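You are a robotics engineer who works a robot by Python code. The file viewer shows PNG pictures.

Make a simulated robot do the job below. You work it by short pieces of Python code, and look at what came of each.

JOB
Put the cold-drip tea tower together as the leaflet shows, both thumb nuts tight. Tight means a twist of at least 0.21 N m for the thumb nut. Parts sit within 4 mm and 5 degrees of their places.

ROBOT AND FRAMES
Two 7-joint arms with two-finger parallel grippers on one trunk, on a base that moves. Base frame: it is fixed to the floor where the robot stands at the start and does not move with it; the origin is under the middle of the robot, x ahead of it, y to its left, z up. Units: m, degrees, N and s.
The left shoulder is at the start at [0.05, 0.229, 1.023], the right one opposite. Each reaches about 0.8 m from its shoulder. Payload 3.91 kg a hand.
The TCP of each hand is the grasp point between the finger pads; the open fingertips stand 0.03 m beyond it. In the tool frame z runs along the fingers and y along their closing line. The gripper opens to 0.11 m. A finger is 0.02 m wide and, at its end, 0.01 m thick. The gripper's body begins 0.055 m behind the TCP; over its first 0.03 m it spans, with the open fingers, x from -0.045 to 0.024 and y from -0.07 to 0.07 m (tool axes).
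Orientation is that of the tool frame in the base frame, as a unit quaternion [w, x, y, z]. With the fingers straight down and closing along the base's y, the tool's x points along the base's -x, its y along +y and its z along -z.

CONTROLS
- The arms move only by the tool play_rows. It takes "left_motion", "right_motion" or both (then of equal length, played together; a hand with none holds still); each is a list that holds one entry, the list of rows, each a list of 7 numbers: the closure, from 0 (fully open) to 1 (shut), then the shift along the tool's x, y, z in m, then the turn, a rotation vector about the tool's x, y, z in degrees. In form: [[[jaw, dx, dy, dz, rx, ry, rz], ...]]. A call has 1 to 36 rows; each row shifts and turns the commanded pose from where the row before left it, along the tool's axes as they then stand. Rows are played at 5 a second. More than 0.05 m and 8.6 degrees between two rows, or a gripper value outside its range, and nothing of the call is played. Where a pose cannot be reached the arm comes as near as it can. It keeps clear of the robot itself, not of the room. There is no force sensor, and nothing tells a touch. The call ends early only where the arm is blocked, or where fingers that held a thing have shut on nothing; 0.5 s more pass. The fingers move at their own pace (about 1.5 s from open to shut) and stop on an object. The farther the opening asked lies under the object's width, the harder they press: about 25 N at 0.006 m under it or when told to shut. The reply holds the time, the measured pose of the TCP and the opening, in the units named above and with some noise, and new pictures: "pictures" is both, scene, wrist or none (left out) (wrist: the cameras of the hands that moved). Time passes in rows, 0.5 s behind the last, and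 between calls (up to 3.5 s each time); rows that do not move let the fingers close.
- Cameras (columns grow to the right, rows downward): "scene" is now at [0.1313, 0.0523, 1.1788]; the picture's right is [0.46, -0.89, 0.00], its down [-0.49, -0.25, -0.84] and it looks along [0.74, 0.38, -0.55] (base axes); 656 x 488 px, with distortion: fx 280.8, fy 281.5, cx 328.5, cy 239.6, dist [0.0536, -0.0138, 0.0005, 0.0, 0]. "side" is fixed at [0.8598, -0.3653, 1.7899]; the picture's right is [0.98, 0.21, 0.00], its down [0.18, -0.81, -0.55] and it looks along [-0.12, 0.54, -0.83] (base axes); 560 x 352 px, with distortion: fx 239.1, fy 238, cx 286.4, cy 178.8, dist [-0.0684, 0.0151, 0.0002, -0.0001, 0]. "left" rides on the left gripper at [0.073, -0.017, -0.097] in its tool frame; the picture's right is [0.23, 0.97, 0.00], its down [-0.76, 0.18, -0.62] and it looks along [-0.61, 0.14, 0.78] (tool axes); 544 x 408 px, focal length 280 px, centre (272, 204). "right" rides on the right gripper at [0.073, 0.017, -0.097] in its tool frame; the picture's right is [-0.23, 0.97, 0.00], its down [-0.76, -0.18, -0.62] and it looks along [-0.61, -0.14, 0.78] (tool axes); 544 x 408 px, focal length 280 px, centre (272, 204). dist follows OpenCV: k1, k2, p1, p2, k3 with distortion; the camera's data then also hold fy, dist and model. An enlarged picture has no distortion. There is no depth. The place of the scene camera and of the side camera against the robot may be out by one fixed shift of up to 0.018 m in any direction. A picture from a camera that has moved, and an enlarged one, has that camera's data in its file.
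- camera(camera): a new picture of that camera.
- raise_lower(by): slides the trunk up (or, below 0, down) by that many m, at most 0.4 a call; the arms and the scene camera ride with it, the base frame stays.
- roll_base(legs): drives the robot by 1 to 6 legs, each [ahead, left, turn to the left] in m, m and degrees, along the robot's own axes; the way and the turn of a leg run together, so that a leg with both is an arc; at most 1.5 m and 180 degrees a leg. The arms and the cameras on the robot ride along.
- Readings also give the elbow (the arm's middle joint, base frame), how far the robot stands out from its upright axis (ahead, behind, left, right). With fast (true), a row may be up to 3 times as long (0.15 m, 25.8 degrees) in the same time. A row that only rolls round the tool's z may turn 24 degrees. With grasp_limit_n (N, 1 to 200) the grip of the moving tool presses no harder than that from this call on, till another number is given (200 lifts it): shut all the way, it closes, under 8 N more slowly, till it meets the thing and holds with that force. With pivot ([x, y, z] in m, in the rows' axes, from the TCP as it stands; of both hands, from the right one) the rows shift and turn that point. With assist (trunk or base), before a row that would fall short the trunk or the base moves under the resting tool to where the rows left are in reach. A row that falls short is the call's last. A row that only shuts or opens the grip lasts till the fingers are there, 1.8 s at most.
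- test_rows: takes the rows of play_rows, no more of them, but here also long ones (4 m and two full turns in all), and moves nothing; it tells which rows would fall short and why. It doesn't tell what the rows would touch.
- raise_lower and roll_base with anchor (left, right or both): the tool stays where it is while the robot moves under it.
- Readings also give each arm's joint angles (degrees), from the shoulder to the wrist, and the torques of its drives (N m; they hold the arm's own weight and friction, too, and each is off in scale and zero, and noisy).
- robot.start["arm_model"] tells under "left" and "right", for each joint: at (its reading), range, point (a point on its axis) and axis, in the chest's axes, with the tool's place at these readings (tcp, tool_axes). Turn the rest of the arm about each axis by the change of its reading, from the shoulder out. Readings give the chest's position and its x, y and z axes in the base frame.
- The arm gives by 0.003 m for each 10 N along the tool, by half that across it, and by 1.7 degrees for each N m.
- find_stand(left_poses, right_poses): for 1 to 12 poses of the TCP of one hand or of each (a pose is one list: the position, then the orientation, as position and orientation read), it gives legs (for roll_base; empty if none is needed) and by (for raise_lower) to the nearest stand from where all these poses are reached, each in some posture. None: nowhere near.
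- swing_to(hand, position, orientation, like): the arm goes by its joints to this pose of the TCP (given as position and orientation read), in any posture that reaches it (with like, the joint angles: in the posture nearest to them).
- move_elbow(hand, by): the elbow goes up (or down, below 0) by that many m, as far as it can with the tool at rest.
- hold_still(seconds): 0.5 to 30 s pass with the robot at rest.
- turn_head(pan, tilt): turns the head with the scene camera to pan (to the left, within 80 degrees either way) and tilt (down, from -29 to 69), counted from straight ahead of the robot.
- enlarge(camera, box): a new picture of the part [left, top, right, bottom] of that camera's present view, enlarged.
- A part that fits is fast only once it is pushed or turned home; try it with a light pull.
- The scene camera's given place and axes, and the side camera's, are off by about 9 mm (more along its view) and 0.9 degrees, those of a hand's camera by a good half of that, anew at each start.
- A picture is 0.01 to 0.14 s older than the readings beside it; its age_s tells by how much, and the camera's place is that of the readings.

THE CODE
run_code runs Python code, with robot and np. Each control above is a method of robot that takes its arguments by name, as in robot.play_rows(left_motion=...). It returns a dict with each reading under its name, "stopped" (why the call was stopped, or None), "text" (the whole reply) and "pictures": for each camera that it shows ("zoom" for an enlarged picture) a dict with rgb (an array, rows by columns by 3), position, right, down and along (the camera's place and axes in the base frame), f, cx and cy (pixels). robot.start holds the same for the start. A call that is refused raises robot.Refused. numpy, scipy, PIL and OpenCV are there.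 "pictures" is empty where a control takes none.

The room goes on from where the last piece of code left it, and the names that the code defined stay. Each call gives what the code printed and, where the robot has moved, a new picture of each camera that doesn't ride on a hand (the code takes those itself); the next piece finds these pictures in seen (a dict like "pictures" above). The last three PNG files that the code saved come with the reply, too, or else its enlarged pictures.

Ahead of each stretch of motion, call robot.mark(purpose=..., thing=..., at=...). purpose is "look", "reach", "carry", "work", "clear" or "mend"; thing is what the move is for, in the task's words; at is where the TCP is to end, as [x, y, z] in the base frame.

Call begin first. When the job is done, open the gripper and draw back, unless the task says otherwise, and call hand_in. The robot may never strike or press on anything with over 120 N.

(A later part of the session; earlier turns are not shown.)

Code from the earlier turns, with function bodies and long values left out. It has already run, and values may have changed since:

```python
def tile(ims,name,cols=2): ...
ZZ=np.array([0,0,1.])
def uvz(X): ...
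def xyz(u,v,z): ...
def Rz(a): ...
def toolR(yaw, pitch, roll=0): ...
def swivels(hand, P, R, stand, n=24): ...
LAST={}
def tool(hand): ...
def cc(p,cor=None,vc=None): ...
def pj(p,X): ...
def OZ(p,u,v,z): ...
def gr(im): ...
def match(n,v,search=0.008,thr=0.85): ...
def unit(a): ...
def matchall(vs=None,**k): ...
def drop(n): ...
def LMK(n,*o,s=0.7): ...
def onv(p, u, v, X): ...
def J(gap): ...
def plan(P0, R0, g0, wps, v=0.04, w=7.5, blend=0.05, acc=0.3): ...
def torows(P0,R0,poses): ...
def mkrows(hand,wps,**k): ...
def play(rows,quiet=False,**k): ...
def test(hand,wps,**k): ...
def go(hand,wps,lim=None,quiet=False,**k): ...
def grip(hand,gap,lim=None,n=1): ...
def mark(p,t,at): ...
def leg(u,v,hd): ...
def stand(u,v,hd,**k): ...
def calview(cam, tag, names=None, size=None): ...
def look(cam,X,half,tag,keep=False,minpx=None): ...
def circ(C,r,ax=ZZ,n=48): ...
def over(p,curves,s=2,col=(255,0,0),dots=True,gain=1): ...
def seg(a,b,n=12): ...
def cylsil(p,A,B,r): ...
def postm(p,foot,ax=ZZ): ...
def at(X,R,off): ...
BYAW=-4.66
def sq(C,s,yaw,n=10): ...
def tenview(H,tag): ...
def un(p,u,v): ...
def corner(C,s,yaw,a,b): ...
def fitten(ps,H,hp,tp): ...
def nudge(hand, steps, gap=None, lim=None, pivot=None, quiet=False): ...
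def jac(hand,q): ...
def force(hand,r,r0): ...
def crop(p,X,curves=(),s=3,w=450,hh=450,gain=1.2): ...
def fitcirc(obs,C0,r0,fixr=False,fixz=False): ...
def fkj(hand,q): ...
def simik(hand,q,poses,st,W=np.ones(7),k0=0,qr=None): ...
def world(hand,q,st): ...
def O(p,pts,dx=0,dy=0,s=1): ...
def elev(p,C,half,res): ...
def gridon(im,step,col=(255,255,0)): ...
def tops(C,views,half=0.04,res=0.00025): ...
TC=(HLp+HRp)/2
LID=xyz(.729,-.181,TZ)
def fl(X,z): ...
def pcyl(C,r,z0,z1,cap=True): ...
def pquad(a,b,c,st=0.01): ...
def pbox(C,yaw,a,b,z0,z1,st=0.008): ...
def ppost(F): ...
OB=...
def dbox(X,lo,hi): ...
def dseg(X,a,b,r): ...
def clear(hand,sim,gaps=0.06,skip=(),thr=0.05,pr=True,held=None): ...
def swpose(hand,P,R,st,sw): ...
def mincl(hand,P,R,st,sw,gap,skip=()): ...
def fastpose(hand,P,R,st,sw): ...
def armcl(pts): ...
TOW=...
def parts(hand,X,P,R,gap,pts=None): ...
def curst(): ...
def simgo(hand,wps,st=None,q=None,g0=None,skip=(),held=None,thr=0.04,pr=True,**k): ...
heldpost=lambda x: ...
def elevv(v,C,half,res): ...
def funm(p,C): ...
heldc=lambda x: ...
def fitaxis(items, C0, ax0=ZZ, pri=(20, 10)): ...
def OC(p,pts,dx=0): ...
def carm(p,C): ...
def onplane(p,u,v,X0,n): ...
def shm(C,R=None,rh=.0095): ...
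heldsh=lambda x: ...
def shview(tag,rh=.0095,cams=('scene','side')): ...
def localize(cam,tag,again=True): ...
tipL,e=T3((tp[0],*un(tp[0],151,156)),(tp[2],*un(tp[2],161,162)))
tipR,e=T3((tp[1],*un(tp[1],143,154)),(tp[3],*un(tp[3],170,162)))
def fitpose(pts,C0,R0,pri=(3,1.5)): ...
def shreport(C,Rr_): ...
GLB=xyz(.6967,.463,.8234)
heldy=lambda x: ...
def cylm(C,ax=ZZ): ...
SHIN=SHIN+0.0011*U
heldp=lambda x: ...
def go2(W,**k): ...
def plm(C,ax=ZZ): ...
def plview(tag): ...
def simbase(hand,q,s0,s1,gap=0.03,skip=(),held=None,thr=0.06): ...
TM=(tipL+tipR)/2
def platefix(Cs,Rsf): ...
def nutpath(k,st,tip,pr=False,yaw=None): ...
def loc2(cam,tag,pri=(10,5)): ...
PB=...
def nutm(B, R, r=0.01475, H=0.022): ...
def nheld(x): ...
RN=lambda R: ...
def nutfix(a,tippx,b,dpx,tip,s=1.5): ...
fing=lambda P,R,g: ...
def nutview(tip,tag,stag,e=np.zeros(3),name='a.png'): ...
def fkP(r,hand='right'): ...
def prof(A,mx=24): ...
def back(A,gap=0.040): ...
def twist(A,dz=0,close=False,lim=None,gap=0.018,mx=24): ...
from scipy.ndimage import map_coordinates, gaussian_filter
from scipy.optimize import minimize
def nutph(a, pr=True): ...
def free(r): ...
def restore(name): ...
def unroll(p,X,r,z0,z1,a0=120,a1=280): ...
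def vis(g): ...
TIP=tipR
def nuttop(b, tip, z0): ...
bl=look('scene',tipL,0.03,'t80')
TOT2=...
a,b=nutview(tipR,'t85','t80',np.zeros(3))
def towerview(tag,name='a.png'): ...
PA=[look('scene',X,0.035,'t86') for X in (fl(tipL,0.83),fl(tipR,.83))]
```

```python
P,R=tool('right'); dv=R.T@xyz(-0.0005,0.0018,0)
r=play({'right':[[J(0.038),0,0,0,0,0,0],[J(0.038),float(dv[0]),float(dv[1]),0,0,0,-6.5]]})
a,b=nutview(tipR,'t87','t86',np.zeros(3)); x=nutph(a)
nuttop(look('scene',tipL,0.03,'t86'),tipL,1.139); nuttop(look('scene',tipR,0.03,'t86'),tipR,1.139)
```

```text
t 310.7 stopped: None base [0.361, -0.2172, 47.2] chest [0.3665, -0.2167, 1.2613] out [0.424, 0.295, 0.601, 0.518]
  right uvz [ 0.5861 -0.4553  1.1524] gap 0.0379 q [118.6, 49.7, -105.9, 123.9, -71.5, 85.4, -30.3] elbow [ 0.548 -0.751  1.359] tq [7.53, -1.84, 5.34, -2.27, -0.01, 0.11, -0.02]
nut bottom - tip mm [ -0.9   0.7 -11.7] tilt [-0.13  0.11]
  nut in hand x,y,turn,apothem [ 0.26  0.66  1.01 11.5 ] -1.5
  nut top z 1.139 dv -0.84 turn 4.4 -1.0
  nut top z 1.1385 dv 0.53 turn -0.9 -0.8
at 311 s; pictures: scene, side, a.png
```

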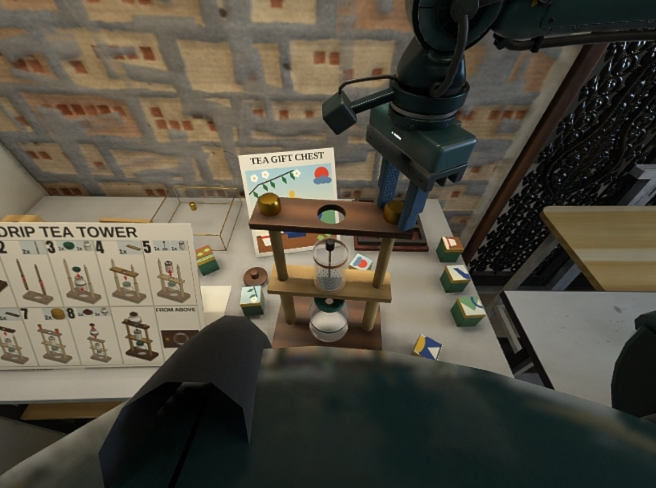

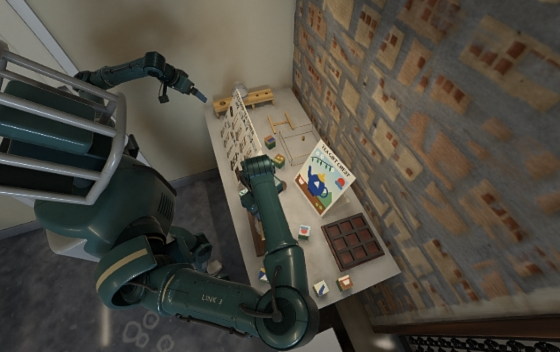

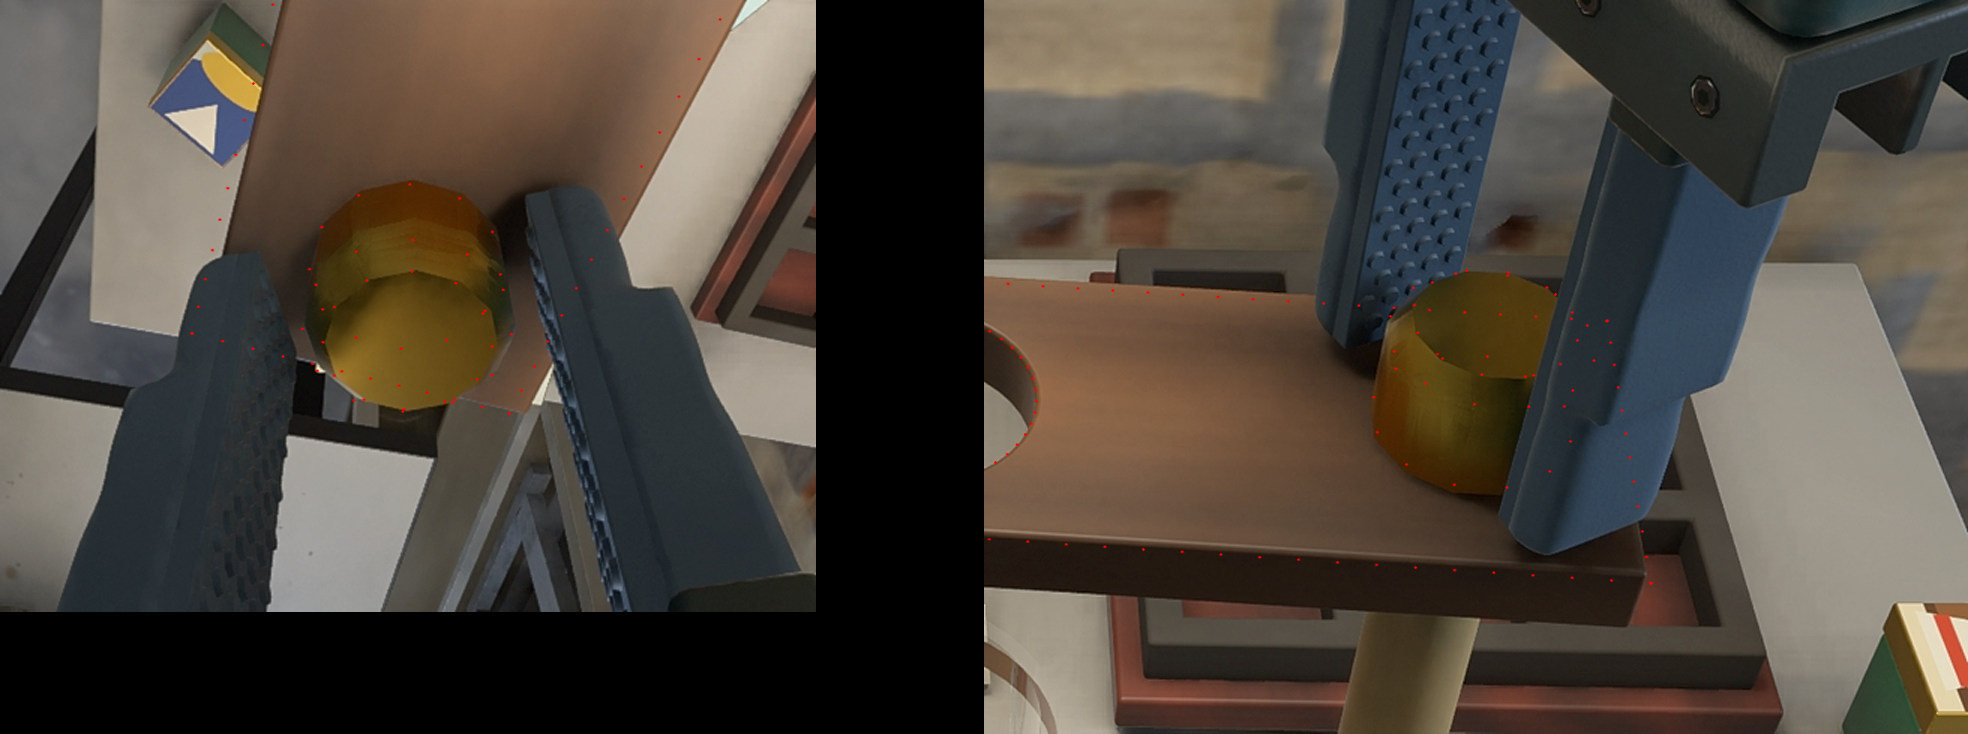

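```python
r=play({'right':[[J(0.038),0,0.0006,0,0,0,0],[1,0,0,0,0,0,0],[1,0,0,0,0,0,2.0],[1,0,0,0,0,0,1.7],[1,0,0,0,0,0,1.3]]})
print(robot.hold_still(seconds=0.5)['right_joint torques'])
a,b=nutview(tipR,'t88','t86',np.zeros(3)); x=nutph(a)
nuttop(look('scene',tipL,0.03,'t86'),tipL,1.139); nuttop(look('scene',tipR,0.03,'t86'),tipR,1.139)
```

```text
t 312.3 stopped: None base [0.361, -0.2173, 47.2] chest [0.3665, -0.2167, 1.2613] out [0.424, 0.295, 0.601, 0.518]
  right uvz [ 0.5864 -0.4554  1.1525] gap 0.0287 q [118.7, 49.7, -106.1, 123.9, -71.5, 85.3, -25.9] elbow [ 0.548 -0.751  1.359] tq [8.56, -0.96, 4.91, -2.31, -0.01, 0.07, 0.4]
[7.98, -1.53, 4.83, -2.4, 0.02, 0.1, 0.34]
nut bottom - tip mm [ -0.4   1.1 -11.6] tilt [-0.1   0.04]
  nut in hand x,y,turn,apothem [ 0.32  0.   -4.71 11.57] -1.44
  nut top z 1.139 dv -0.88 turn 4.4 -1.0
  nut top z 1.1382 dv 0.28 turn -2.4 -0.65
at 313 s; pictures: scene, side, a.png
```

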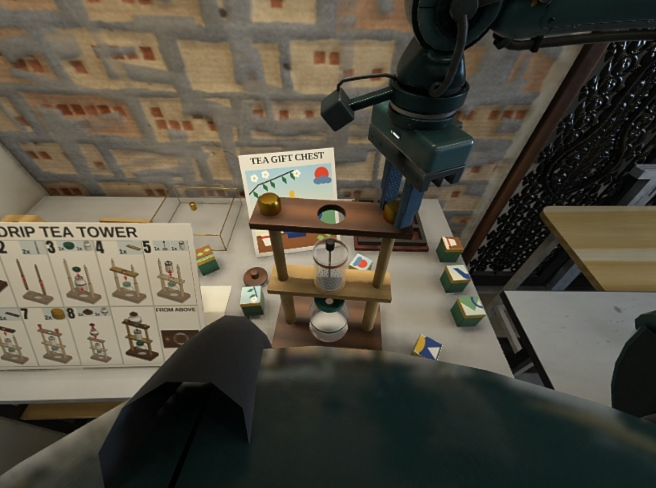

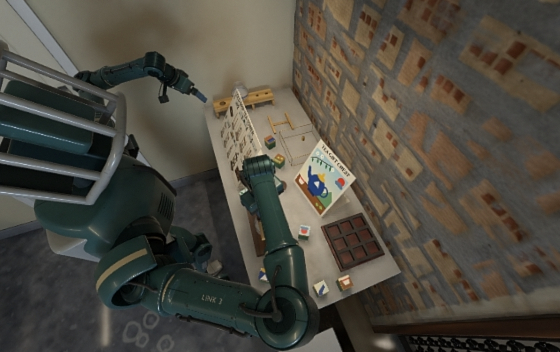

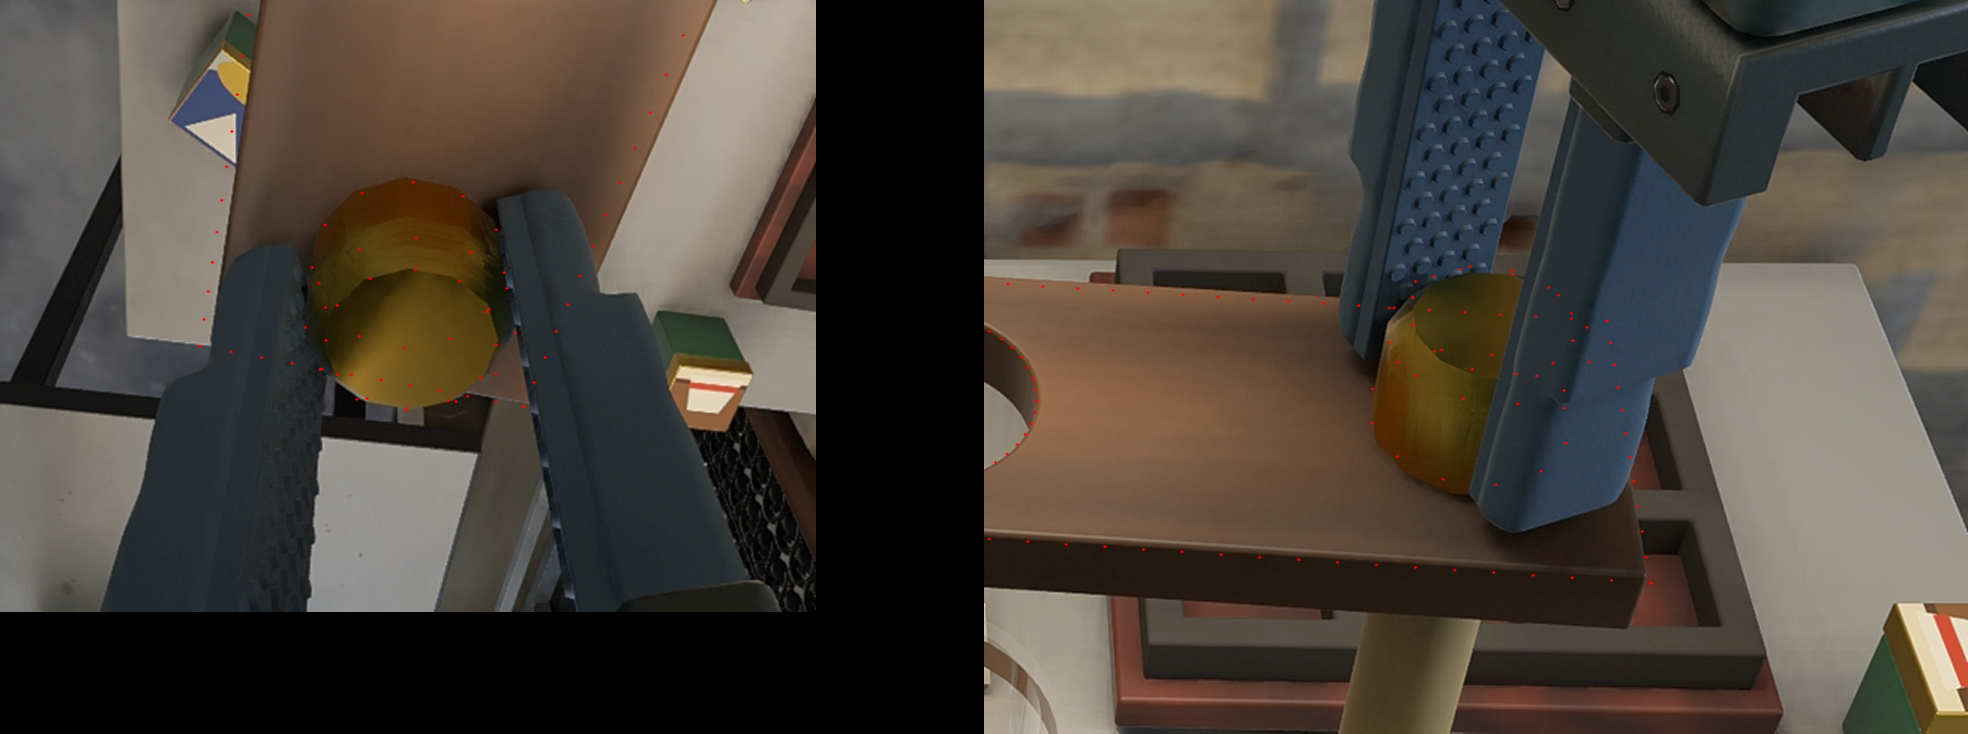

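```python
OB['nutR']=TOW['nutR']
import time,itertools
LK=fl(LID,0.787)
names_=[k for k in OB if k not in('lid','table')]; XA=np.concatenate([OB[k] for k in names_]); print(len(XA))
def handcl(hand,P,R,gap,X=XA):
    m=np.linalg.norm(X-P,axis=1)<0.3; D=parts(hand,X[m],P,R,gap); return min((v.min(),k) for k,v in D.items())
def armcl(pts,X=XA): return min(dseg(X,pts[1],pts[2],.038).min(),dseg(X,pts[1],pts[1],.063).min(),dseg(X,pts[0],pts[1],.055).min())
HP={}
for hand in('left','right'):
    print(hand)
    for pit in(45,55,65,75,90):
        row=[]
        for roll in(0,180):
          for yw in range(-180,180,15):
            R=toolR(yw,pit,roll); P=LK-0.02*R[:,2]; c=handcl(hand,P,R,0.034); HP[hand,yw,pit,roll]=c
            if c[0]>0.022: row.append((yw,roll,round(c[0]*1e3)))
        print(pit,row)
```

```text
19088
left
45 [(90, 0, 26), (105, 0, 27), (90, 180, 26), (105, 180, 27), (120, 180, 28)]
55 [(90, 0, 26), (105, 0, 27), (120, 0, 25), (-150, 180, 23), (-135, 180, 23), (-120, 180, 24), (-105, 180, 23), (90, 180, 26), (105, 180, 27), (120, 180, 28), (135, 180, 29), (150, 180, 28), (165, 180, 22)]
65 [(-120, 0, 28), (-105, 0, 26), (90, 0, 26), (105, 0, 26), (120, 0, 28), (-180, 180, 38), (-165, 180, 38), (-150, 180, 33), (-135, 180, 30), (-120, 180, 28), (-105, 180, 26), (-90, 180, 26), (90, 180, 26), (105, 180, 26), (120, 180, 28), (135, 180, 30), (150, 180, 33), (165, 180, 38)]
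75 [(-165, 0, 25), (-150, 0, 23), (-135, 0, 30), (-120, 0, 27), (-105, 0, 25), (-90, 0, 22), (15, 0, 24), (75, 0, 22), (90, 0, 26), (105, 0, 25), (120, 0, 27), (135, 0, 30), (-180, 180, 46), (-165, 180, 40), (-150, 180, 34), (-135, 180, 30), (-120, 180, 27), (-105, 180, 25), (-90, 180, 22), (15, 180, 27), (30, 180, 25), (75, 180, 22), (90, 180, 26), (105, 180, 25), (120, 180, 27), (135, 180, 30), (150, 180, 34), (165, 180, 39)]
90 [(-180, 0, 40), (-165, 0, 40), (-150, 0, 34), (-135, 0, 28), (-120, 0, 25), (-105, 0, 24), (-90, 0, 26), (-45, 0, 23), (-30, 0, 23), (-15, 0, 39), (0, 0, 40), (15, 0, 32), (30, 0, 31), (45, 0, 28), (60, 0, 25), (75, 0, 24), (90, 0, 26), (105, 0, 25), (120, 0, 25), (135, 0, 28), (150, 0, 33), (165, 0, 39), (-180, 180, 40), (-165, 180, 32), (-150, 180, 31), (-135, 180, 28), (-120, 180, 25), (-105, 180, 24), (-90, 180, 26), (-75, 180, 25), (-60, 180, 25), (-45, 180, 28), (-30, 180, 33), (-15, 180, 39), (0, 180, 40), (15, 180, 40), (30, 180, 34), (45, 180, 28), (60, 180, 25), (75, 180, 24), (90, 180, 26), (135, 180, 23), (150, 180, 23), (165, 180, 39)]
right
45 [(90, 0, 26), (105, 0, 27), (120, 0, 28), (90, 180, 26), (105, 180, 27), (120, 180, 28)]
55 [(90, 0, 26), (105, 0, 27), (120, 0, 28), (135, 0, 27), (-150, 180, 23), (-135, 180, 23), (-120, 180, 24), (-105, 180, 23), (90, 180, 26), (105, 180, 27), (120, 180, 28), (135, 180, 29), (150, 180, 28), (165, 180, 22)]
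65 [(-105, 0, 26), (-90, 0, 26), (90, 0, 26), (105, 0, 26), (120, 0, 28), (135, 0, 30), (-180, 180, 38), (-165, 180, 38), (-150, 180, 33), (-135, 180, 30), (-120, 180, 28), (-105, 180, 26), (-90, 180, 26), (90, 180, 26), (105, 180, 26), (120, 180, 28), (135, 180, 30), (150, 180, 33), (165, 180, 38)]
75 [(-135, 0, 23), (-120, 0, 26), (-105, 0, 25), (-90, 0, 22), (15, 0, 27), (30, 0, 25), (75, 0, 22), (90, 0, 26), (105, 0, 25), (120, 0, 27), (135, 0, 30), (150, 0, 34), (165, 0, 24), (-180, 180, 43), (-165, 180, 40), (-150, 180, 34), (-135, 180, 30), (-120, 180, 27), (-105, 180, 25), (-90, 180, 22), (15, 180, 27), (30, 180, 25), (75, 180, 22), (90, 180, 26), (105, 180, 25), (120, 180, 27), (135, 180, 30), (150, 180, 34), (165, 180, 39)]
90 [(-180, 0, 40), (-165, 0, 40), (-150, 0, 34), (-135, 0, 28), (-120, 0, 25), (-105, 0, 24), (-90, 0, 26), (-75, 0, 25), (-60, 0, 25), (-15, 0, 24), (0, 0, 25), (15, 0, 40), (30, 0, 34), (45, 0, 28), (60, 0, 25), (75, 0, 24), (90, 0, 26), (105, 0, 25), (120, 0, 25), (135, 0, 28), (150, 0, 33), (165, 0, 39), (-180, 180, 25), (-165, 180, 40), (-150, 180, 34), (-135, 180, 28), (-120, 180, 25), (-105, 180, 24), (-90, 180, 26), (-75, 180, 25), (-60, 180, 25), (-45, 180, 28), (-30, 180, 33), (-15, 180, 39), (0, 180, 40), (15, 180, 40), (30, 180, 34), (45, 180, 28), (60, 180, 25), (75, 180, 24), (90, 180, 26), (105, 180, 25), (120, 180, 25), (165, 180, 24)]
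at 313 s; pictures: none, as the robot has not moved
```

```python
XU=np.array([uvz(x) for x in XA]); XT=XA[(XU[:,2]>0.86)][::2]; print(len(XT))
t0=time.time(); res=[]
cands=[(k,v[0]) for k,v in HP.items() if v[0]>0.0235 and k[2]>=55]
for hand in('left','right'):
  for sv in np.arange(-0.48,0.03,0.05):
    for hd in range(-55,50,10):
        st=(0.195,sv,hd,1.263); best=None; cache={}
        for (hh,yw,pit,roll),c in cands:
            if hh!=hand: continue
            key=(yw if pit<90 else 0,pit)
            if key not in cache:
                R=toolR(yw,pit,roll); P=LK-0.02*R[:,2]; o=[]
                for sw in range(70,181,20):
                    pts=fastpose(hand,P,R,st,sw)
                    if pts is None: break
                    o.append((round(armcl(pts,XT)*1e3),sw))
                cache[key]=o
        o=[(c,sw,k) for k,v in cache.items() for c,sw in v if c>=25]
        if o: res.append((hand,round(sv,2),hd,o))
print(time.time()-t0)
for hand,sv,hd,o in res: print(hand,sv,hd,len(o),sorted(o,key=lambda x:-x[0])[:2],'| topdown',sorted([x[:2] for x in o if x[2][1]==90])[-3:])
```

```text
26, 170)]
left -0.48 15 8 [(36, 130, (30, 75)), (35, 150, (30, 75))] | topdown []
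left -0.43 -55 115 [(79, 170, (150, 75)), (78, 170, (165, 75))] | topdown [(27, 150), (39, 170)]
left -0.43 -45 102 [(80, 170, (165, 75)), (79, 170, (150, 75))] | topdown [(27, 150), (39, 170)]
left -0.43 -35 99 [(76, 170, (165, 75)), (74, 150, (150, 65))] | topdown [(26, 150), (37, 170)]
left -0.43 -25 89 [(69, 170, (165, 75)), (66, 150, (165, 65))] | topdown [(35, 170)]
left -0.43 -15 68 [(58, 150, (135, 75)), (55, 170, (165, 75))] | topdown [(32, 170)]
left -0.43 -5 37 [(46, 150, (150, 75)), (44, 110, (90, 65))] | topdown [(27, 170)]
left -0.43 5 16 [(41, 130, (90, 75)), (40, 110, (105, 75))] | topdown []
left -0.43 15 8 [(37, 150, (30, 75)), (33, 130, (30, 75))] | topdown []
left -0.38 -55 100 [(85, 170, (150, 75)), (84, 170, (135, 75))] | topdown [(28, 150), (40, 170)]
left -0.38 -45 101 [(85, 170, (150, 75)), (84, 150, (135, 65))] | topdown [(28, 150), (39, 170)]
left -0.38 -35 100 [(80, 170, (150, 75)), (78, 150, (135, 65))] | topdown [(27, 150), (37, 170)]
left -0.38 -25 85 [(72, 150, (150, 65)), (69, 170, (150, 75))] | topdown [(34, 170)]
left -0.38 -15 68 [(58, 170, (165, 75)), (57, 150, (150, 65))] | topdown [(30, 170)]
left -0.38 -5 36 [(48, 150, (120, 75)), (46, 150, (135, 75))] | topdown [(25, 170)]
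left -0.38 5 16 [(42, 130, (90, 75)), (42, 130, (105, 75))] | topdown []
left -0.38 15 5 [(37, 170, (30, 75)), (34, 150, (30, 75))] | topdown []
left -0.33 -55 105 [(90, 170, (135, 75)), (89, 150, (135, 65))] | topdown [(30, 150), (41, 170)]
left -0.33 -45 107 [(91, 150, (135, 65)), (85, 170, (135, 75))] | topdown [(30, 150), (40, 170)]
left -0.33 -35 104 [(85, 150, (135, 65)), (79, 170, (150, 75))] | topdown [(28, 150), (37, 170)]
left -0.33 -25 92 [(72, 150, (135, 65)), (71, 170, (150, 75))] | topdown [(34, 170)]
left -0.33 -15 68 [(59, 170, (150, 75)), (55, 150, (135, 65))] | topdown [(28, 170)]
left -0.33 -5 30 [(47, 150, (90, 75)), (47, 150, (105, 75))] | topdown []
left -0.33 5 9 [(41, 150, (90, 75)), (37, 130, (90, 75))] | topdown []
left -0.33 15 4 [(37, 170, (30, 75)), (32, 150, (30, 75))] | topdown []
left -0.28 -55 114 [(93, 150, (120, 65)), (91, 150, (135, 65))] | topdown [(32, 150), (41, 170)]
left -0.28 -45 115 [(91, 150, (135, 65)), (87, 150, (120, 65))] | topdown [(31, 150), (40, 170)]
left -0.28 -35 113 [(82, 150, (135, 65)), (79, 170, (135, 75))] | topdown [(28, 150), (37, 170)]
left -0.28 -25 88 [(70, 170, (150, 65)), (69, 170, (135, 75))] | topdown [(32, 170)]
left -0.28 -15 57 [(57, 170, (135, 75)), (52, 170, (150, 75))] | topdown [(26, 170)]
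left -0.28 -5 17 [(47, 170, (120, 75)), (42, 130, (90, 65))] | topdown []
left -0.28 5 1 [(33, 170, (30, 75))] | topdown []
left -0.28 15 3 [(34, 170, (30, 75)), (29, 150, (30, 75))] | topdown []
left -0.23 -55 117 [(95, 150, (120, 65)), (91, 150, (135, 65))] | topdown [(34, 150), (41, 170)]
left -0.23 -45 117 [(89, 150, (135, 65)), (88, 150, (120, 65))] | topdown [(32, 150), (39, 170)]
left -0.23 -35 113 [(78, 150, (120, 65)), (76, 150, (135, 65))] | topdown [(28, 150), (35, 170)]
left -0.23 -25 80 [(63, 150, (120, 65)), (63, 170, (120, 75))] | topdown [(30, 170)]
left -0.23 -15 38 [(51, 170, (120, 75)), (49, 170, (105, 75))] | topdown []
left -0.23 -5 3 [(45, 170, (90, 75)), (35, 150, (90, 75))] | topdown []
left -0.23 5 1 [(30, 170, (30, 75))] | topdown []
left -0.18 -55 127 [(94, 150, (120, 65)), (91, 150, (135, 65))] | topdown [(26, 130), (35, 150), (41, 170)]
left -0.18 -45 123 [(84, 150, (120, 65)), (83, 150, (135, 65))] | topdown [(32, 150), (38, 170)]
left -0.18 -35 109 [(73, 170, (135, 65)), (73, 170, (150, 65))] | topdown [(27, 150), (33, 170)]
left -0.18 -25 75 [(57, 170, (105, 75)), (56, 170, (120, 75))] | topdown [(26, 170)]
left -0.18 -15 13 [(45, 170, (90, 75)), (44, 150, (90, 65))] | topdown []
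left -0.18 -5 1 [(26, 170, (30, 75))] | topdown []
left -0.18 5 1 [(26, 170, (30, 75))] | topdown []
left -0.13 -55 135 [(90, 170, (135, 65)), (88, 150, (120, 65))] | topdown [(27, 130), (34, 150), (39, 170)]
left -0.13 -45 129 [(82, 170, (135, 65)), (76, 170, (150, 65))] | topdown [(30, 150), (35, 170)]
left -0.13 -35 98 [(60, 170, (120, 65)), (60, 150, (-150, 65))] | topdown [(29, 170)]
left -0.13 -25 44 [(47, 170, (90, 75)), (45, 150, (90, 65))] | topdown []
left -0.08 -55 139 [(87, 170, (135, 65)), (79, 150, (120, 65))] | topdown [(28, 130), (33, 150), (37, 170)]
left -0.08 -45 113 [(68, 170, (120, 65)), (68, 150, (-150, 65))] | topdown [(28, 150), (31, 170)]
left -0.08 -35 74 [(54, 150, (-150, 65)), (53, 170, (-150, 65))] | topdown []
left -0.08 -25 16 [(31, 150, (-135, 65)), (31, 170, (90, 75))] | topdown []
left -0.03 -55 126 [(73, 170, (120, 65)), (71, 170, (135, 65))] | topdown [(26, 130), (30, 150), (33, 170)]
left -0.03 -45 96 [(64, 150, (-150, 65)), (62, 170, (-150, 65))] | topdown [(26, 170)]
left -0.03 -35 43 [(44, 150, (-135, 65)), (42, 150, (-150, 65))] | topdown []
left 0.02 -55 114 [(68, 130, (-150, 65)), (68, 150, (-150, 65))] | topdown [(26, 150), (27, 170)]
left 0.02 -45 64 [(53, 150, (-150, 65)), (53, 150, (-135, 65))] | topdown []
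left 0.02 -35 12 [(30, 150, (-120, 65)), (30, 150, (-135, 65))] | topdown []
right -0.48 45 1 [(29, 70, (90, 55))] | topdown []
right -0.43 45 13 [(36, 150, (90, 55)), (35, 150, (105, 65))] | topdown []
right -0.38 35 1 [(26, 150, (105, 65))] | topdown []
right -0.38 45 35 [(48, 150, (105, 65)), (45, 150, (120, 75))] | topdown [(30, 130)]
right -0.33 35 17 [(37, 150, (105, 65)), (35, 150, (120, 65))] | topdown []
right -0.33 45 64 [(58, 170, (120, 55)), (57, 150, (105, 65))] | topdown [(29, 170), (33, 150), (40, 130)]
right -0.28 35 38 [(47, 150, (120, 65)), (46, 150, (135, 65))] | topdown [(27, 130)]
right -0.28 45 76 [(66, 170, (120, 55)), (66, 150, (120, 65))] | topdown [(42, 150), (44, 170), (45, 130)]
right -0.23 25 1 [(26, 150, (120, 65))] | topdown []
right -0.23 35 62 [(52, 150, (135, 65)), (51, 150, (120, 65))] | topdown [(31, 130), (31, 150), (37, 170)]
right -0.23 45 85 [(69, 170, (-180, 75)), (68, 150, (120, 65))] | topdown [(46, 130), (46, 170), (48, 150)]
right -0.18 25 22 [(34, 170, (-135, 75)), (31, 170, (-120, 75))] | topdown [(28, 170)]
right -0.18 35 73 [(60, 170, (-165, 75)), (60, 170, (-150, 75))] | topdown [(31, 130), (37, 150), (45, 170)]
right -0.18 45 88 [(75, 170, (165, 75)), (74, 170, (-180, 75))] | topdown [(43, 130), (46, 170), (49, 150)]
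right -0.13 25 31 [(50, 170, (-150, 75)), (46, 170, (-165, 75))] | topdown [(38, 170)]
right -0.13 35 76 [(71, 170, (-165, 75)), (68, 170, (-180, 75))] | topdown [(28, 130), (39, 150), (45, 170)]
right -0.13 45 86 [(80, 170, (-180, 75)), (79, 170, (165, 75))] | topdown [(37, 130), (46, 170), (48, 150)]
right -0.08 15 6 [(36, 170, (-150, 75)), (36, 170, (-135, 75))] | topdown [(28, 170)]
right -0.08 25 35 [(58, 170, (-165, 75)), (55, 170, (-150, 75))] | topdown [(43, 170)]
right -0.08 35 72 [(74, 170, (-180, 75)), (70, 170, (-165, 75))] | topdown [(38, 150), (44, 170)]
right -0.08 45 81 [(83, 170, (165, 75)), (82, 170, (-180, 75))] | topdown [(26, 130), (45, 170), (47, 150)]
right -0.03 5 1 [(26, 170, (-150, 75))] | topdown []
right -0.03 15 11 [(45, 170, (-165, 75)), (45, 170, (-150, 75))] | topdown [(36, 170)]
right -0.03 25 33 [(63, 170, (-165, 75)), (60, 170, (-180, 75))] | topdown [(42, 170)]
right -0.03 35 61 [(77, 170, (-180, 75)), (71, 170, (165, 75))] | topdown [(35, 150), (44, 170)]
right -0.03 45 73 [(83, 170, (165, 75)), (81, 170, (-180, 75))] | topdown [(41, 150), (45, 170)]
right 0.02 -5 1 [(27, 170, (0, 90))] | topdown [(27, 170)]
right 0.02 5 4 [(37, 170, (-165, 75)), (32, 170, (0, 90))] | topdown [(32, 170)]
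right 0.02 15 17 [(52, 170, (-165, 75)), (47, 170, (-180, 75))] | topdown [(38, 170)]
right 0.02 25 31 [(65, 170, (-180, 75)), (61, 170, (-165, 75))] | topdown [(41, 170)]
right 0.02 35 50 [(74, 170, (-180, 75)), (72, 170, (165, 75))] | topdown [(30, 150), (43, 170)]
right 0.02 45 59 [(82, 170, (165, 75)), (78, 170, (-180, 75))] | topdown [(34, 150), (44, 170)]
at 313 s; pictures: none, as the robot has not moved
```

```python
GB=fl(GLB,0.875); GO=np.array([0,0,0.017]); PZ=1.1167
GT=fl(TM,PZ+0.875-0.8234)
XG=np.concatenate([OB[k] for k in OB if k not in('globe','table')]); XGt=XG[XG[:,2]>0.84]
def post(hand,P,R,st,X,minmg=8):
    S=xyz(st[0],st[1],st[3])+Rz(st[2]+32)@[.05,.229,0]; o=[]
    for sw,mg,q,el in swivels(hand,P,R,st):
        if mg>=minmg and q[5]<0 and sw>=50: o.append((int(sw),round(mg),round(armcl(np.array([S,xyz(*el),P-0.19*R[:,2]]),X)*1e3),q.round()))
    return o
for pit in(45,55):
    print(pit,[(yw,round(handcl('left',at(GB,toolR(yw,pit),GO),toolR(yw,pit),0.11,XG)[0]*1e3),handcl('left',at(GB,toolR(yw,pit),GO),toolR(yw,pit),0.11,XG)[1]) for yw in range(0,91,15)])
for st in [(0.195,-0.13,-40,1.263),(0.195,-0.08,-45,1.263),(0.195,-0.15,-35,1.263)]:
    print('STAND',st)
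    for yw in(30,45,60):
        R=toolR(yw,55); o=post('left',at(GB,R,GO),R,st,XGt); print(' pick',yw,[x[:3] for x in o if x[2]>25][::2], o[len(o)//2][3] if o else '')
    for yw in(-60,-40,-20):
        R=toolR(yw,55); o=post('left',at(GT+[0,0,.06],R,GO),R,st,XGt); print(' place',yw,[x[:3] for x in o if x[2]>25][::2], o[len(o)//2][3] if o else '')
    out=[]
    for (hh,yw,pit,roll),c in cands:
        if hh!='left' or pit<65: continue
        R=toolR(yw,pit,roll); P=LK-0.02*R[:,2]
        out+=[(x[2],round(c*1e3),(yw,pit,roll),x[0],x[1],x[3]) for x in post('left',P,R,st,XT) if x[2]>28]
    out.sort(key=lambda x:-min(x[0],42)-0.3*min(x[4],20)+0.1*x[3])
    for x in out[:6]: print('  lid',x)
```

```text
45 [(0, 27, 'finger'), (15, 30, 'finger'), (30, 35, 'finger'), (45, 25, 'cam'), (60, 7, 'wrist'), (75, -22, 'wrist'), (90, -13, 'wrist')]
55 [(0, 27, 'finger'), (15, 29, 'finger'), (30, 34, 'finger'), (45, 27, 'cam'), (60, 23, 'cam'), (75, 8, 'wrist'), (90, 12, 'wrist')]
STAND (0.195, -0.13, -40, 1.263)
 pick 30 [(50, 27, 91), (70, 14, 91)] [-46.  26.  72.  79.  49. -52.   4.]
 pick 45 [(50, 28, 62), (70, 14, 62)] [-45.  27.  69.  82.  35. -56.  28.]
 pick 60 [(50, 30, 35), (70, 16, 35)] [-50.  33.  61.  83.  29. -60.  56.]
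 place -60 [(70, 14, 169), (90, 26, 214), (110, 26, 225), (130, 22, 225)] [ 126.   37. -104.  118.   88.  -67.   64.]
 place -40 [(80, 8, 186), (100, 25, 222), (120, 28, 233), (140, 20, 233)] [ 132.   28. -109.  116.   89.  -73.   87.]
 place -20 [(100, 12, 216), (120, 28, 240), (140, 25, 243), (160, 11, 243)] [ 137.   18. -114.  110.   96.  -79.  105.]
  lid (48, 38, (-180, 65, 180), 110, 42, array([  65.,   41., -105.,   56.,  113.,  -69.,   47.]))
  lid (48, 38, (-165, 65, 180), 110, 43, array([  64.,   45., -104.,   60.,  116.,  -64.,   59.]))
  lid (45, 33, (-150, 65, 180), 110, 44, array([  63.,   49., -103.,   66.,  117.,  -57.,   72.]))
  lid (42, 33, (150, 65, 180), 110, 39, array([  67.,   34., -107.,   52.,  105.,  -76.,   25.]))
  lid (46, 38, (165, 65, 180), 110, 41, array([  66.,   37., -106.,   53.,  110.,  -74.,   35.]))
  lid (43, 25, (-165, 75, 0), 110, 40, array([  67.,   48., -107.,   72.,  102.,  -56., -107.]))
STAND (0.195, -0.08, -45, 1.263)
 pick 30 [(50, 26, 91), (70, 12, 91)] [-47.  18.  74.  89.  45. -54.   9.]
 pick 45 [(50, 26, 62), (70, 12, 62)] [-47.  19.  71.  91.  31. -59.  33.]
 pick 60 [(50, 28, 35), (70, 13, 35)] [-46.  22.  68.  92.  22. -66.  53.]
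 place -60 [(70, 13, 171), (90, 29, 214), (110, 31, 225), (130, 22, 225)] [ 125.   35. -104.  113.   87.  -69.   66.]
 place -40 [(80, 8, 186), (100, 24, 221), (120, 34, 233), (140, 19, 233)] [ 131.   26. -110.  110.   89.  -75.   88.]
 place -20 [(100, 11, 215), (120, 27, 239), (140, 23, 243), (160, 9, 243)] [ 135.   16. -116.  103.   96.  -80.  104.]
  lid (43, 38, (-180, 65, 180), 100, 42, array([ 59.,  41., -92.,  54., 106., -73.,  51.]))
  lid (43, 38, (-165, 65, 180), 100, 48, array([ 57.,  46., -90.,  59., 107., -67.,  64.]))
  lid (53, 38, (-180, 65, 180), 110, 43, array([  65.,   41., -104.,   54.,  115.,  -69.,   49.]))
  lid (54, 38, (-165, 65, 180), 110, 44, array([  64.,   45., -103.,   59.,  117.,  -62.,   62.]))
  lid (52, 33, (-150, 65, 180), 110, 45, array([  63.,   49., -102.,   65.,  117.,  -55.,   76.]))
  lid (46, 30, (-135, 65, 180), 110, 46, array([  61.,   53., -101.,   72.,  115.,  -47.,   91.]))
STAND (0.195, -0.15, -35, 1.263)
 pick 30 [(50, 30, 91), (70, 16, 91)] [-50.  35.  63.  76.  54. -47.   9.]
 pick 45 [(50, 31, 62), (70, 17, 62)] [-49.  36.  60.  79.  39. -52.  34.]
 pick 60 [(50, 33, 35), (70, 19, 35)] [-47.  39.  56.  80.  30. -59.  55.]
 place -60 [(70, 15, 169), (90, 26, 215), (110, 26, 225), (130, 25, 225), (150, 9, 225)] [ 125.   35. -102.  118.   89.  -66.   62.]
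 place -40 [(80, 10, 187), (100, 26, 223), (120, 28, 233), (140, 22, 233), (160, 9, 233)] [ 131.   26. -107.  116.   89.  -72.   85.]
 place -20 [(100, 13, 217), (120, 29, 240), (140, 26, 243), (160, 13, 243)] [ 136.   16. -112.  110.   95.  -77.  103.]
  lid (42, 38, (-165, 65, 180), 110, 41, array([  66.,   39., -106.,   56.,  117.,  -65.,   56.]))
  lid (41, 38, (-180, 65, 180), 110, 40, array([  66.,   35., -107.,   52.,  114.,  -71.,   44.]))
  lid (49, 38, (-180, 65, 180), 120, 29, array([  71.,   33., -118.,   52.,  124.,  -67.,   42.]))
  lid (50, 38, (-165, 65, 180), 120, 29, array([  71.,   38., -118.,   56.,  127.,  -61.,   53.]))
  lid (48, 33, (-150, 65, 180), 120, 29, array([  71.,   42., -118.,   62.,  128.,  -54.,   66.]))
  lid (42, 30, (-135, 65, 180), 120, 29, array([  72.,   46., -118.,   68.,  128.,  -46.,   80.]))
at 313 s; pictures: none, as the robot has not moved
```

```python
Rg=toolR(30,55); Pg=at(GB,Rg,GO); axg=Rg.T@ZZ
def gheld(x):
    y=x-GO; z=y@axg; rr=np.linalg.norm(y-z[:,None]*axg,axis=1)
    cy=lambda r,z0,z1:np.hypot(np.maximum(rr-r,0),np.maximum(np.maximum(z0-z,z-z1),0))
    return np.minimum.reduce([cy(.05,-.03,.04),cy(.03,-.052,.057),cy(.0185,-.064,0),cy(.008,-.094,0)])
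qL=LAST['left_joint angles']
for stP,stQ in [((0.19,-0.11,-10,1.263),(0.195,-0.11,-42,1.263)),((0.19,-0.11,-20,1.263),(0.195,-0.11,-42,1.263)),((0.195,-0.11,-42,1.263),(0.195,-0.11,-42,1.263))]:
    print('==',stP); simbase('left',qL,curst(),stP,0.107)
    o=simgo('left',[(Pg-0.10*Rg[:,2]+[0,0,0.15],Rg,0.11),(Pg-0.075*Rg[:,2],Rg,0.11),(Pg,Rg,0.11)],st=stP,q=qL,thr=0.05,blend=0.08)
    o=simgo('left',[(Pg+[0,0,0.08],Rg,0.1),(at(xyz(0.64,0.38,1.17),Rg,GO),Rg,0.1),(at(xyz(0.68,0.1,1.25),toolR(0,55),GO),toolR(0,55),0.1)],st=stP,q=o[-1][0],g0=0.1,thr=0.05,blend=0.08,skip=('globe','rack'),held=gheld)
    o=simbase('left',o[-1][0],stP,stQ,0.1,('globe',),gheld)
    Rt=toolR(-50,55)
    o=simgo('left',[(at(GT+[0,0,0.085],Rt,GO),Rt,0.1),(at(GT+[0,0,0.055],Rt,GO),Rt,0.1)],st=stQ,q=o[-1][0],g0=0.1,thr=0.05,skip=('globe','rack'),held=gheld)
    o=simgo('left',[(at(GT,Rt,GO),Rt,0.11)],st=stQ,q=o[-1][0],g0=0.1,thr=0.05,skip=('globe','rack'))
```

```text
== (0.19, -0.11, -10, 1.263)
  base move: left ends [0.63   0.2125 1.1908] thigh to table mm 82
  clearance mm []
  q end [  83.   85. -126.   83.   47.  -26.   76.] elbow [0.371 0.403 1.246] margins [68. 38. 21. 14. 86. 21. 96.] min|q6| 26.0 err 0.0
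  clearance mm [(5, 'finger', 'globe', 40), (9, 'body', 'globe', 41), (34, 'finger', 'wall', 41), (36, 'finger', 'rack', 41)]
  q end [111.  68. -81. 124.  81. -95.  64.] elbow [0.451 0.36  1.315] margins [59. 40. 21. 17. 83. 20. 97.] min|q6| 26.0 err 0.0
  clearance mm [(24, 'held', 'table', 0), (39, 'finger', 'wall', 4), (47, 'held', 'wall', 1)]
  base move: left ends [ 0.7136 -0.1864  1.2639] thigh to table mm 55
  clearance mm []
  q end [108.  33. -84. 116.  76. -89.  75.] elbow [ 0.679 -0.03   1.347] margins [59. 56. 63. 20. 83. 20. 97.] min|q6| 89.0 err 0.0
  clearance mm [(11, 'held', 'topIn', 23), (28, 'held', 'nutL', 13), (43, 'held', 'postL', 13)]
  q end [102.  34. -88. 119.  69. -85.  78.] elbow [ 0.685 -0.031  1.321] margins [62. 56. 59. 25. 88. 27. 94.] min|q6| 85.0 err 0.0
  clearance mm [(35, 'finger', 'topIn', 7), (38, 'finger', 'nutR', 7), (43, 'finger', 'nutL', 7)]
== (0.19, -0.11, -20, 1.263)
  base move: left ends [0.6793 0.1312 1.1908] thigh to table mm 80
  clearance mm []
  q end [ 114.  110. -146.   86.   48.  -31.   59.] elbow [0.343 0.393 1.21 ] margins [ 56.  20.   1.  13.  86.  21. 109.] min|q6| 31.0 err 0.0
  clearance mm [(5, 'finger', 'globe', 47), (9, 'body', 'globe', 47), (34, 'finger', 'wall', 47), (36, 'finger', 'rack', 47)]
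  q end [ 108.   82.  -73.  131.   82. -101.   64.] elbow [0.472 0.355 1.288] margins [ 56.  23.   2.  11.  82.  14. 108.] min|q6| 32.0 err 0.0
  clearance mm [(24, 'held', 'table', 0), (39, 'finger', 'wall', 4), (47, 'held', 'wall', 3)]
  base move: left ends [ 0.7189 -0.0952  1.2639] thigh to table mm 55
  clearance mm []
  q end [104.  33. -80. 116.  74. -92.  74.] elbow [ 0.682 -0.036  1.331] margins [62. 56. 67. 13. 81. 14. 98.] min|q6| 92.0 err 0.0
  clearance mm [(11, 'held', 'topIn', 30), (21, 'held', 'nutL', 19), (35, 'held', 'postL', 20)]
  q end [ 98.  34. -84. 119.  67. -88.  77.] elbow [ 0.687 -0.034  1.304] margins [66. 56. 63. 25. 90. 23. 95.] min|q6| 88.0 err 0.0
  clearance mm [(35, 'finger', 'topIn', 7), (38, 'finger', 'nutR', 7), (43, 'finger', 'nutL', 7)]
== (0.195, -0.11, -42, 1.263)
  base move: left ends [ 0.739  -0.0697  1.1908] thigh to table mm 55
  clearance mm []
  q end [170. 147. -79.  90.  20. -77. -27.] elbow [0.474 0.196 1.018] margins [  0.   0.  66.   4.  86.  12. 109.] min|q6| 77.0 err 0.1805
  clearance mm [(4, 'finger', 'wall', 63), (37, 'body', 'wall', 64)]
  q end [ 116.  116.  -63.  140.   89. -115.   56.] elbow [0.495 0.314 1.219] margins [  0.   0.  68.   4.  75.   0. 116.] min|q6| 77.0 err 0.0708
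  clearance mm [(6, 'finger', 'wall', 0), (10, 'held', 'wall', 0), (37, 'body', 'wall', 0)]
  base move: left ends [0.6703 0.0999 1.264 ] thigh to table mm 55
  clearance mm []
  q end [102.  33. -78. 116.  74. -93.  73.] elbow [ 0.683 -0.038  1.325] margins [54. 32. 69.  0. 70.  0. 88.] min|q6| 93.0 err 0.0025
  clearance mm [(11, 'held', 'topIn', 44), (19, 'held', 'nutL', 32), (29, 'held', 'postL', 33)]
  q end [ 97.  34. -83. 119.  66. -89.  77.] elbow [ 0.688 -0.035  1.298] margins [68. 56. 64. 25. 91. 22. 95.] min|q6| 89.0 err 0.0
  clearance mm [(35, 'finger', 'topIn', 7), (38, 'finger', 'nutR', 7), (43, 'finger', 'nutL', 7)]
at 313 s; pictures: none, as the robot has not moved
```

```python
P,R=tool('right'); stP=(0.19,-0.12,-7,1.263); stQ=(0.195,-0.11,-42,1.263)
W=[(fl(P,1.225),R,0.046),(xyz(0.60,-0.59,1.225),R,0.046)]
o=simgo('right',W,g0=0.046,blend=0.04); simbase('right',o[-1][0],curst(),stP,0.046); simbase('right',o[-1][0],stP,stQ,0.046); simbase('left',qL,curst(),stP,0.107)
mark('clear','thumb nut',W[-1][0])
r=grip('right',0.046)
r=go('right',W,blend=0.04)
localize('scene','t89')
nuttop(look('scene',tipL,0.03,'t89'),tipL,1.139); nuttop(look('scene',tipR,0.03,'t89'),tipR,1.139)
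def towerview(tag,name='a.png'):
    b1=look('scene',TM,0.10,tag); b2=look('scene',fl(TC,0.87),0.14,tag); s1=look('side',fl(TC,0.78),0.17,tag); s2=look('side',TM,0.08,tag)
    cv=[fl(tipR,1.1381),fl(tipL,1.1385),circ(fl(TM,1.118),.0195)]+shm(SHIN,Rz(32+BYAW+90))
    tile([over(q_,cv,s=1.5,gain=1.2) for q_ in (b1,b2,s1,s2)],name); return b1,b2,s1,s2
b1,b2,s1,s2=towerview('t89')
bh=look('scene',fl(TM,1.118),0.03,'t89')
tile([crop(bh,fl(TM,1.118),[circ(fl(TM,1.118),.0195)],s=3,w=700,hh=600),crop(s2,fl(TM,1.118),[circ(fl(TM,1.118),.0195)],s=6,w=700,hh=600)],'b.png')
```

```text
q end [ 129.   73. -102.  122.  -67.  106.  -46.] elbow [ 0.465 -0.844  1.327] margins [ 41.  72.  41.  20.  93.   9. 126.] min|q6| 85.0 err 0.0
  clearance mm [(5, 'finger', 'topIn', 0), (6, 'finger', 'nutR', 0), (17, 'finger', 'postR', 0)]
  base move: right ends [ 0.4837 -0.4692  1.225 ] thigh to table mm 82
  clearance mm []
  base move: right ends [ 0.2353 -0.5645  1.2267] thigh to table mm 55
  clearance mm []
  base move: left ends [0.6125 0.2251 1.1908] thigh to table mm 82
  clearance mm []
t 313.3 stopped: None base [0.361, -0.2172, 47.2] chest [0.3665, -0.2167, 1.2613] out [0.424, 0.295, 0.601, 0.518]
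  right uvz [ 0.5864 -0.4555  1.1524] gap 0.046 q [118.8, 49.7, -106.1, 123.8, -71.4, 85.3, -25.4] elbow [ 0.545 -0.75   1.362] tq [8.28, -1.67, 4.58, -2.01, 0.02, 0.06, 0.07]
9 rows: every row is in reach
t 315.5 stopped: None base [0.361, -0.2172, 47.2] chest [0.3665, -0.2167, 1.262] out [0.424, 0.295, 0.601, 0.585]
  right uvz [ 0.5988 -0.5896  1.2244] gap 0.046 q [129.4, 73.1, -102.7, 121.7, -67.0, 105.2, -46.2] elbow [ 0.462 -0.844  1.327] tq [5.31, -3.2, 4.52, -2.66, -0.09, 0.13, 0.01]
  at [ 0.6001 -0.5895  1.225 ] err mm [0.1 0.5 0. ] deg [ 0.04 -0.05 -0.02]
('scene', 't89') 26; 
scene median image offset mm [-0.94 -0.84] spread [0.93 0.33]
view fix [ 0.45 -0.07 -1.69] [0.04 0.07 0.47] rms 0.1
  nut top z 1.1392 dv -0.96 turn 0.6 -0.99
  nut top z 1.1384 dv 0.41 turn -1.5 -1.0
at 315 s; pictures: scene, side, a.png, b.png
```

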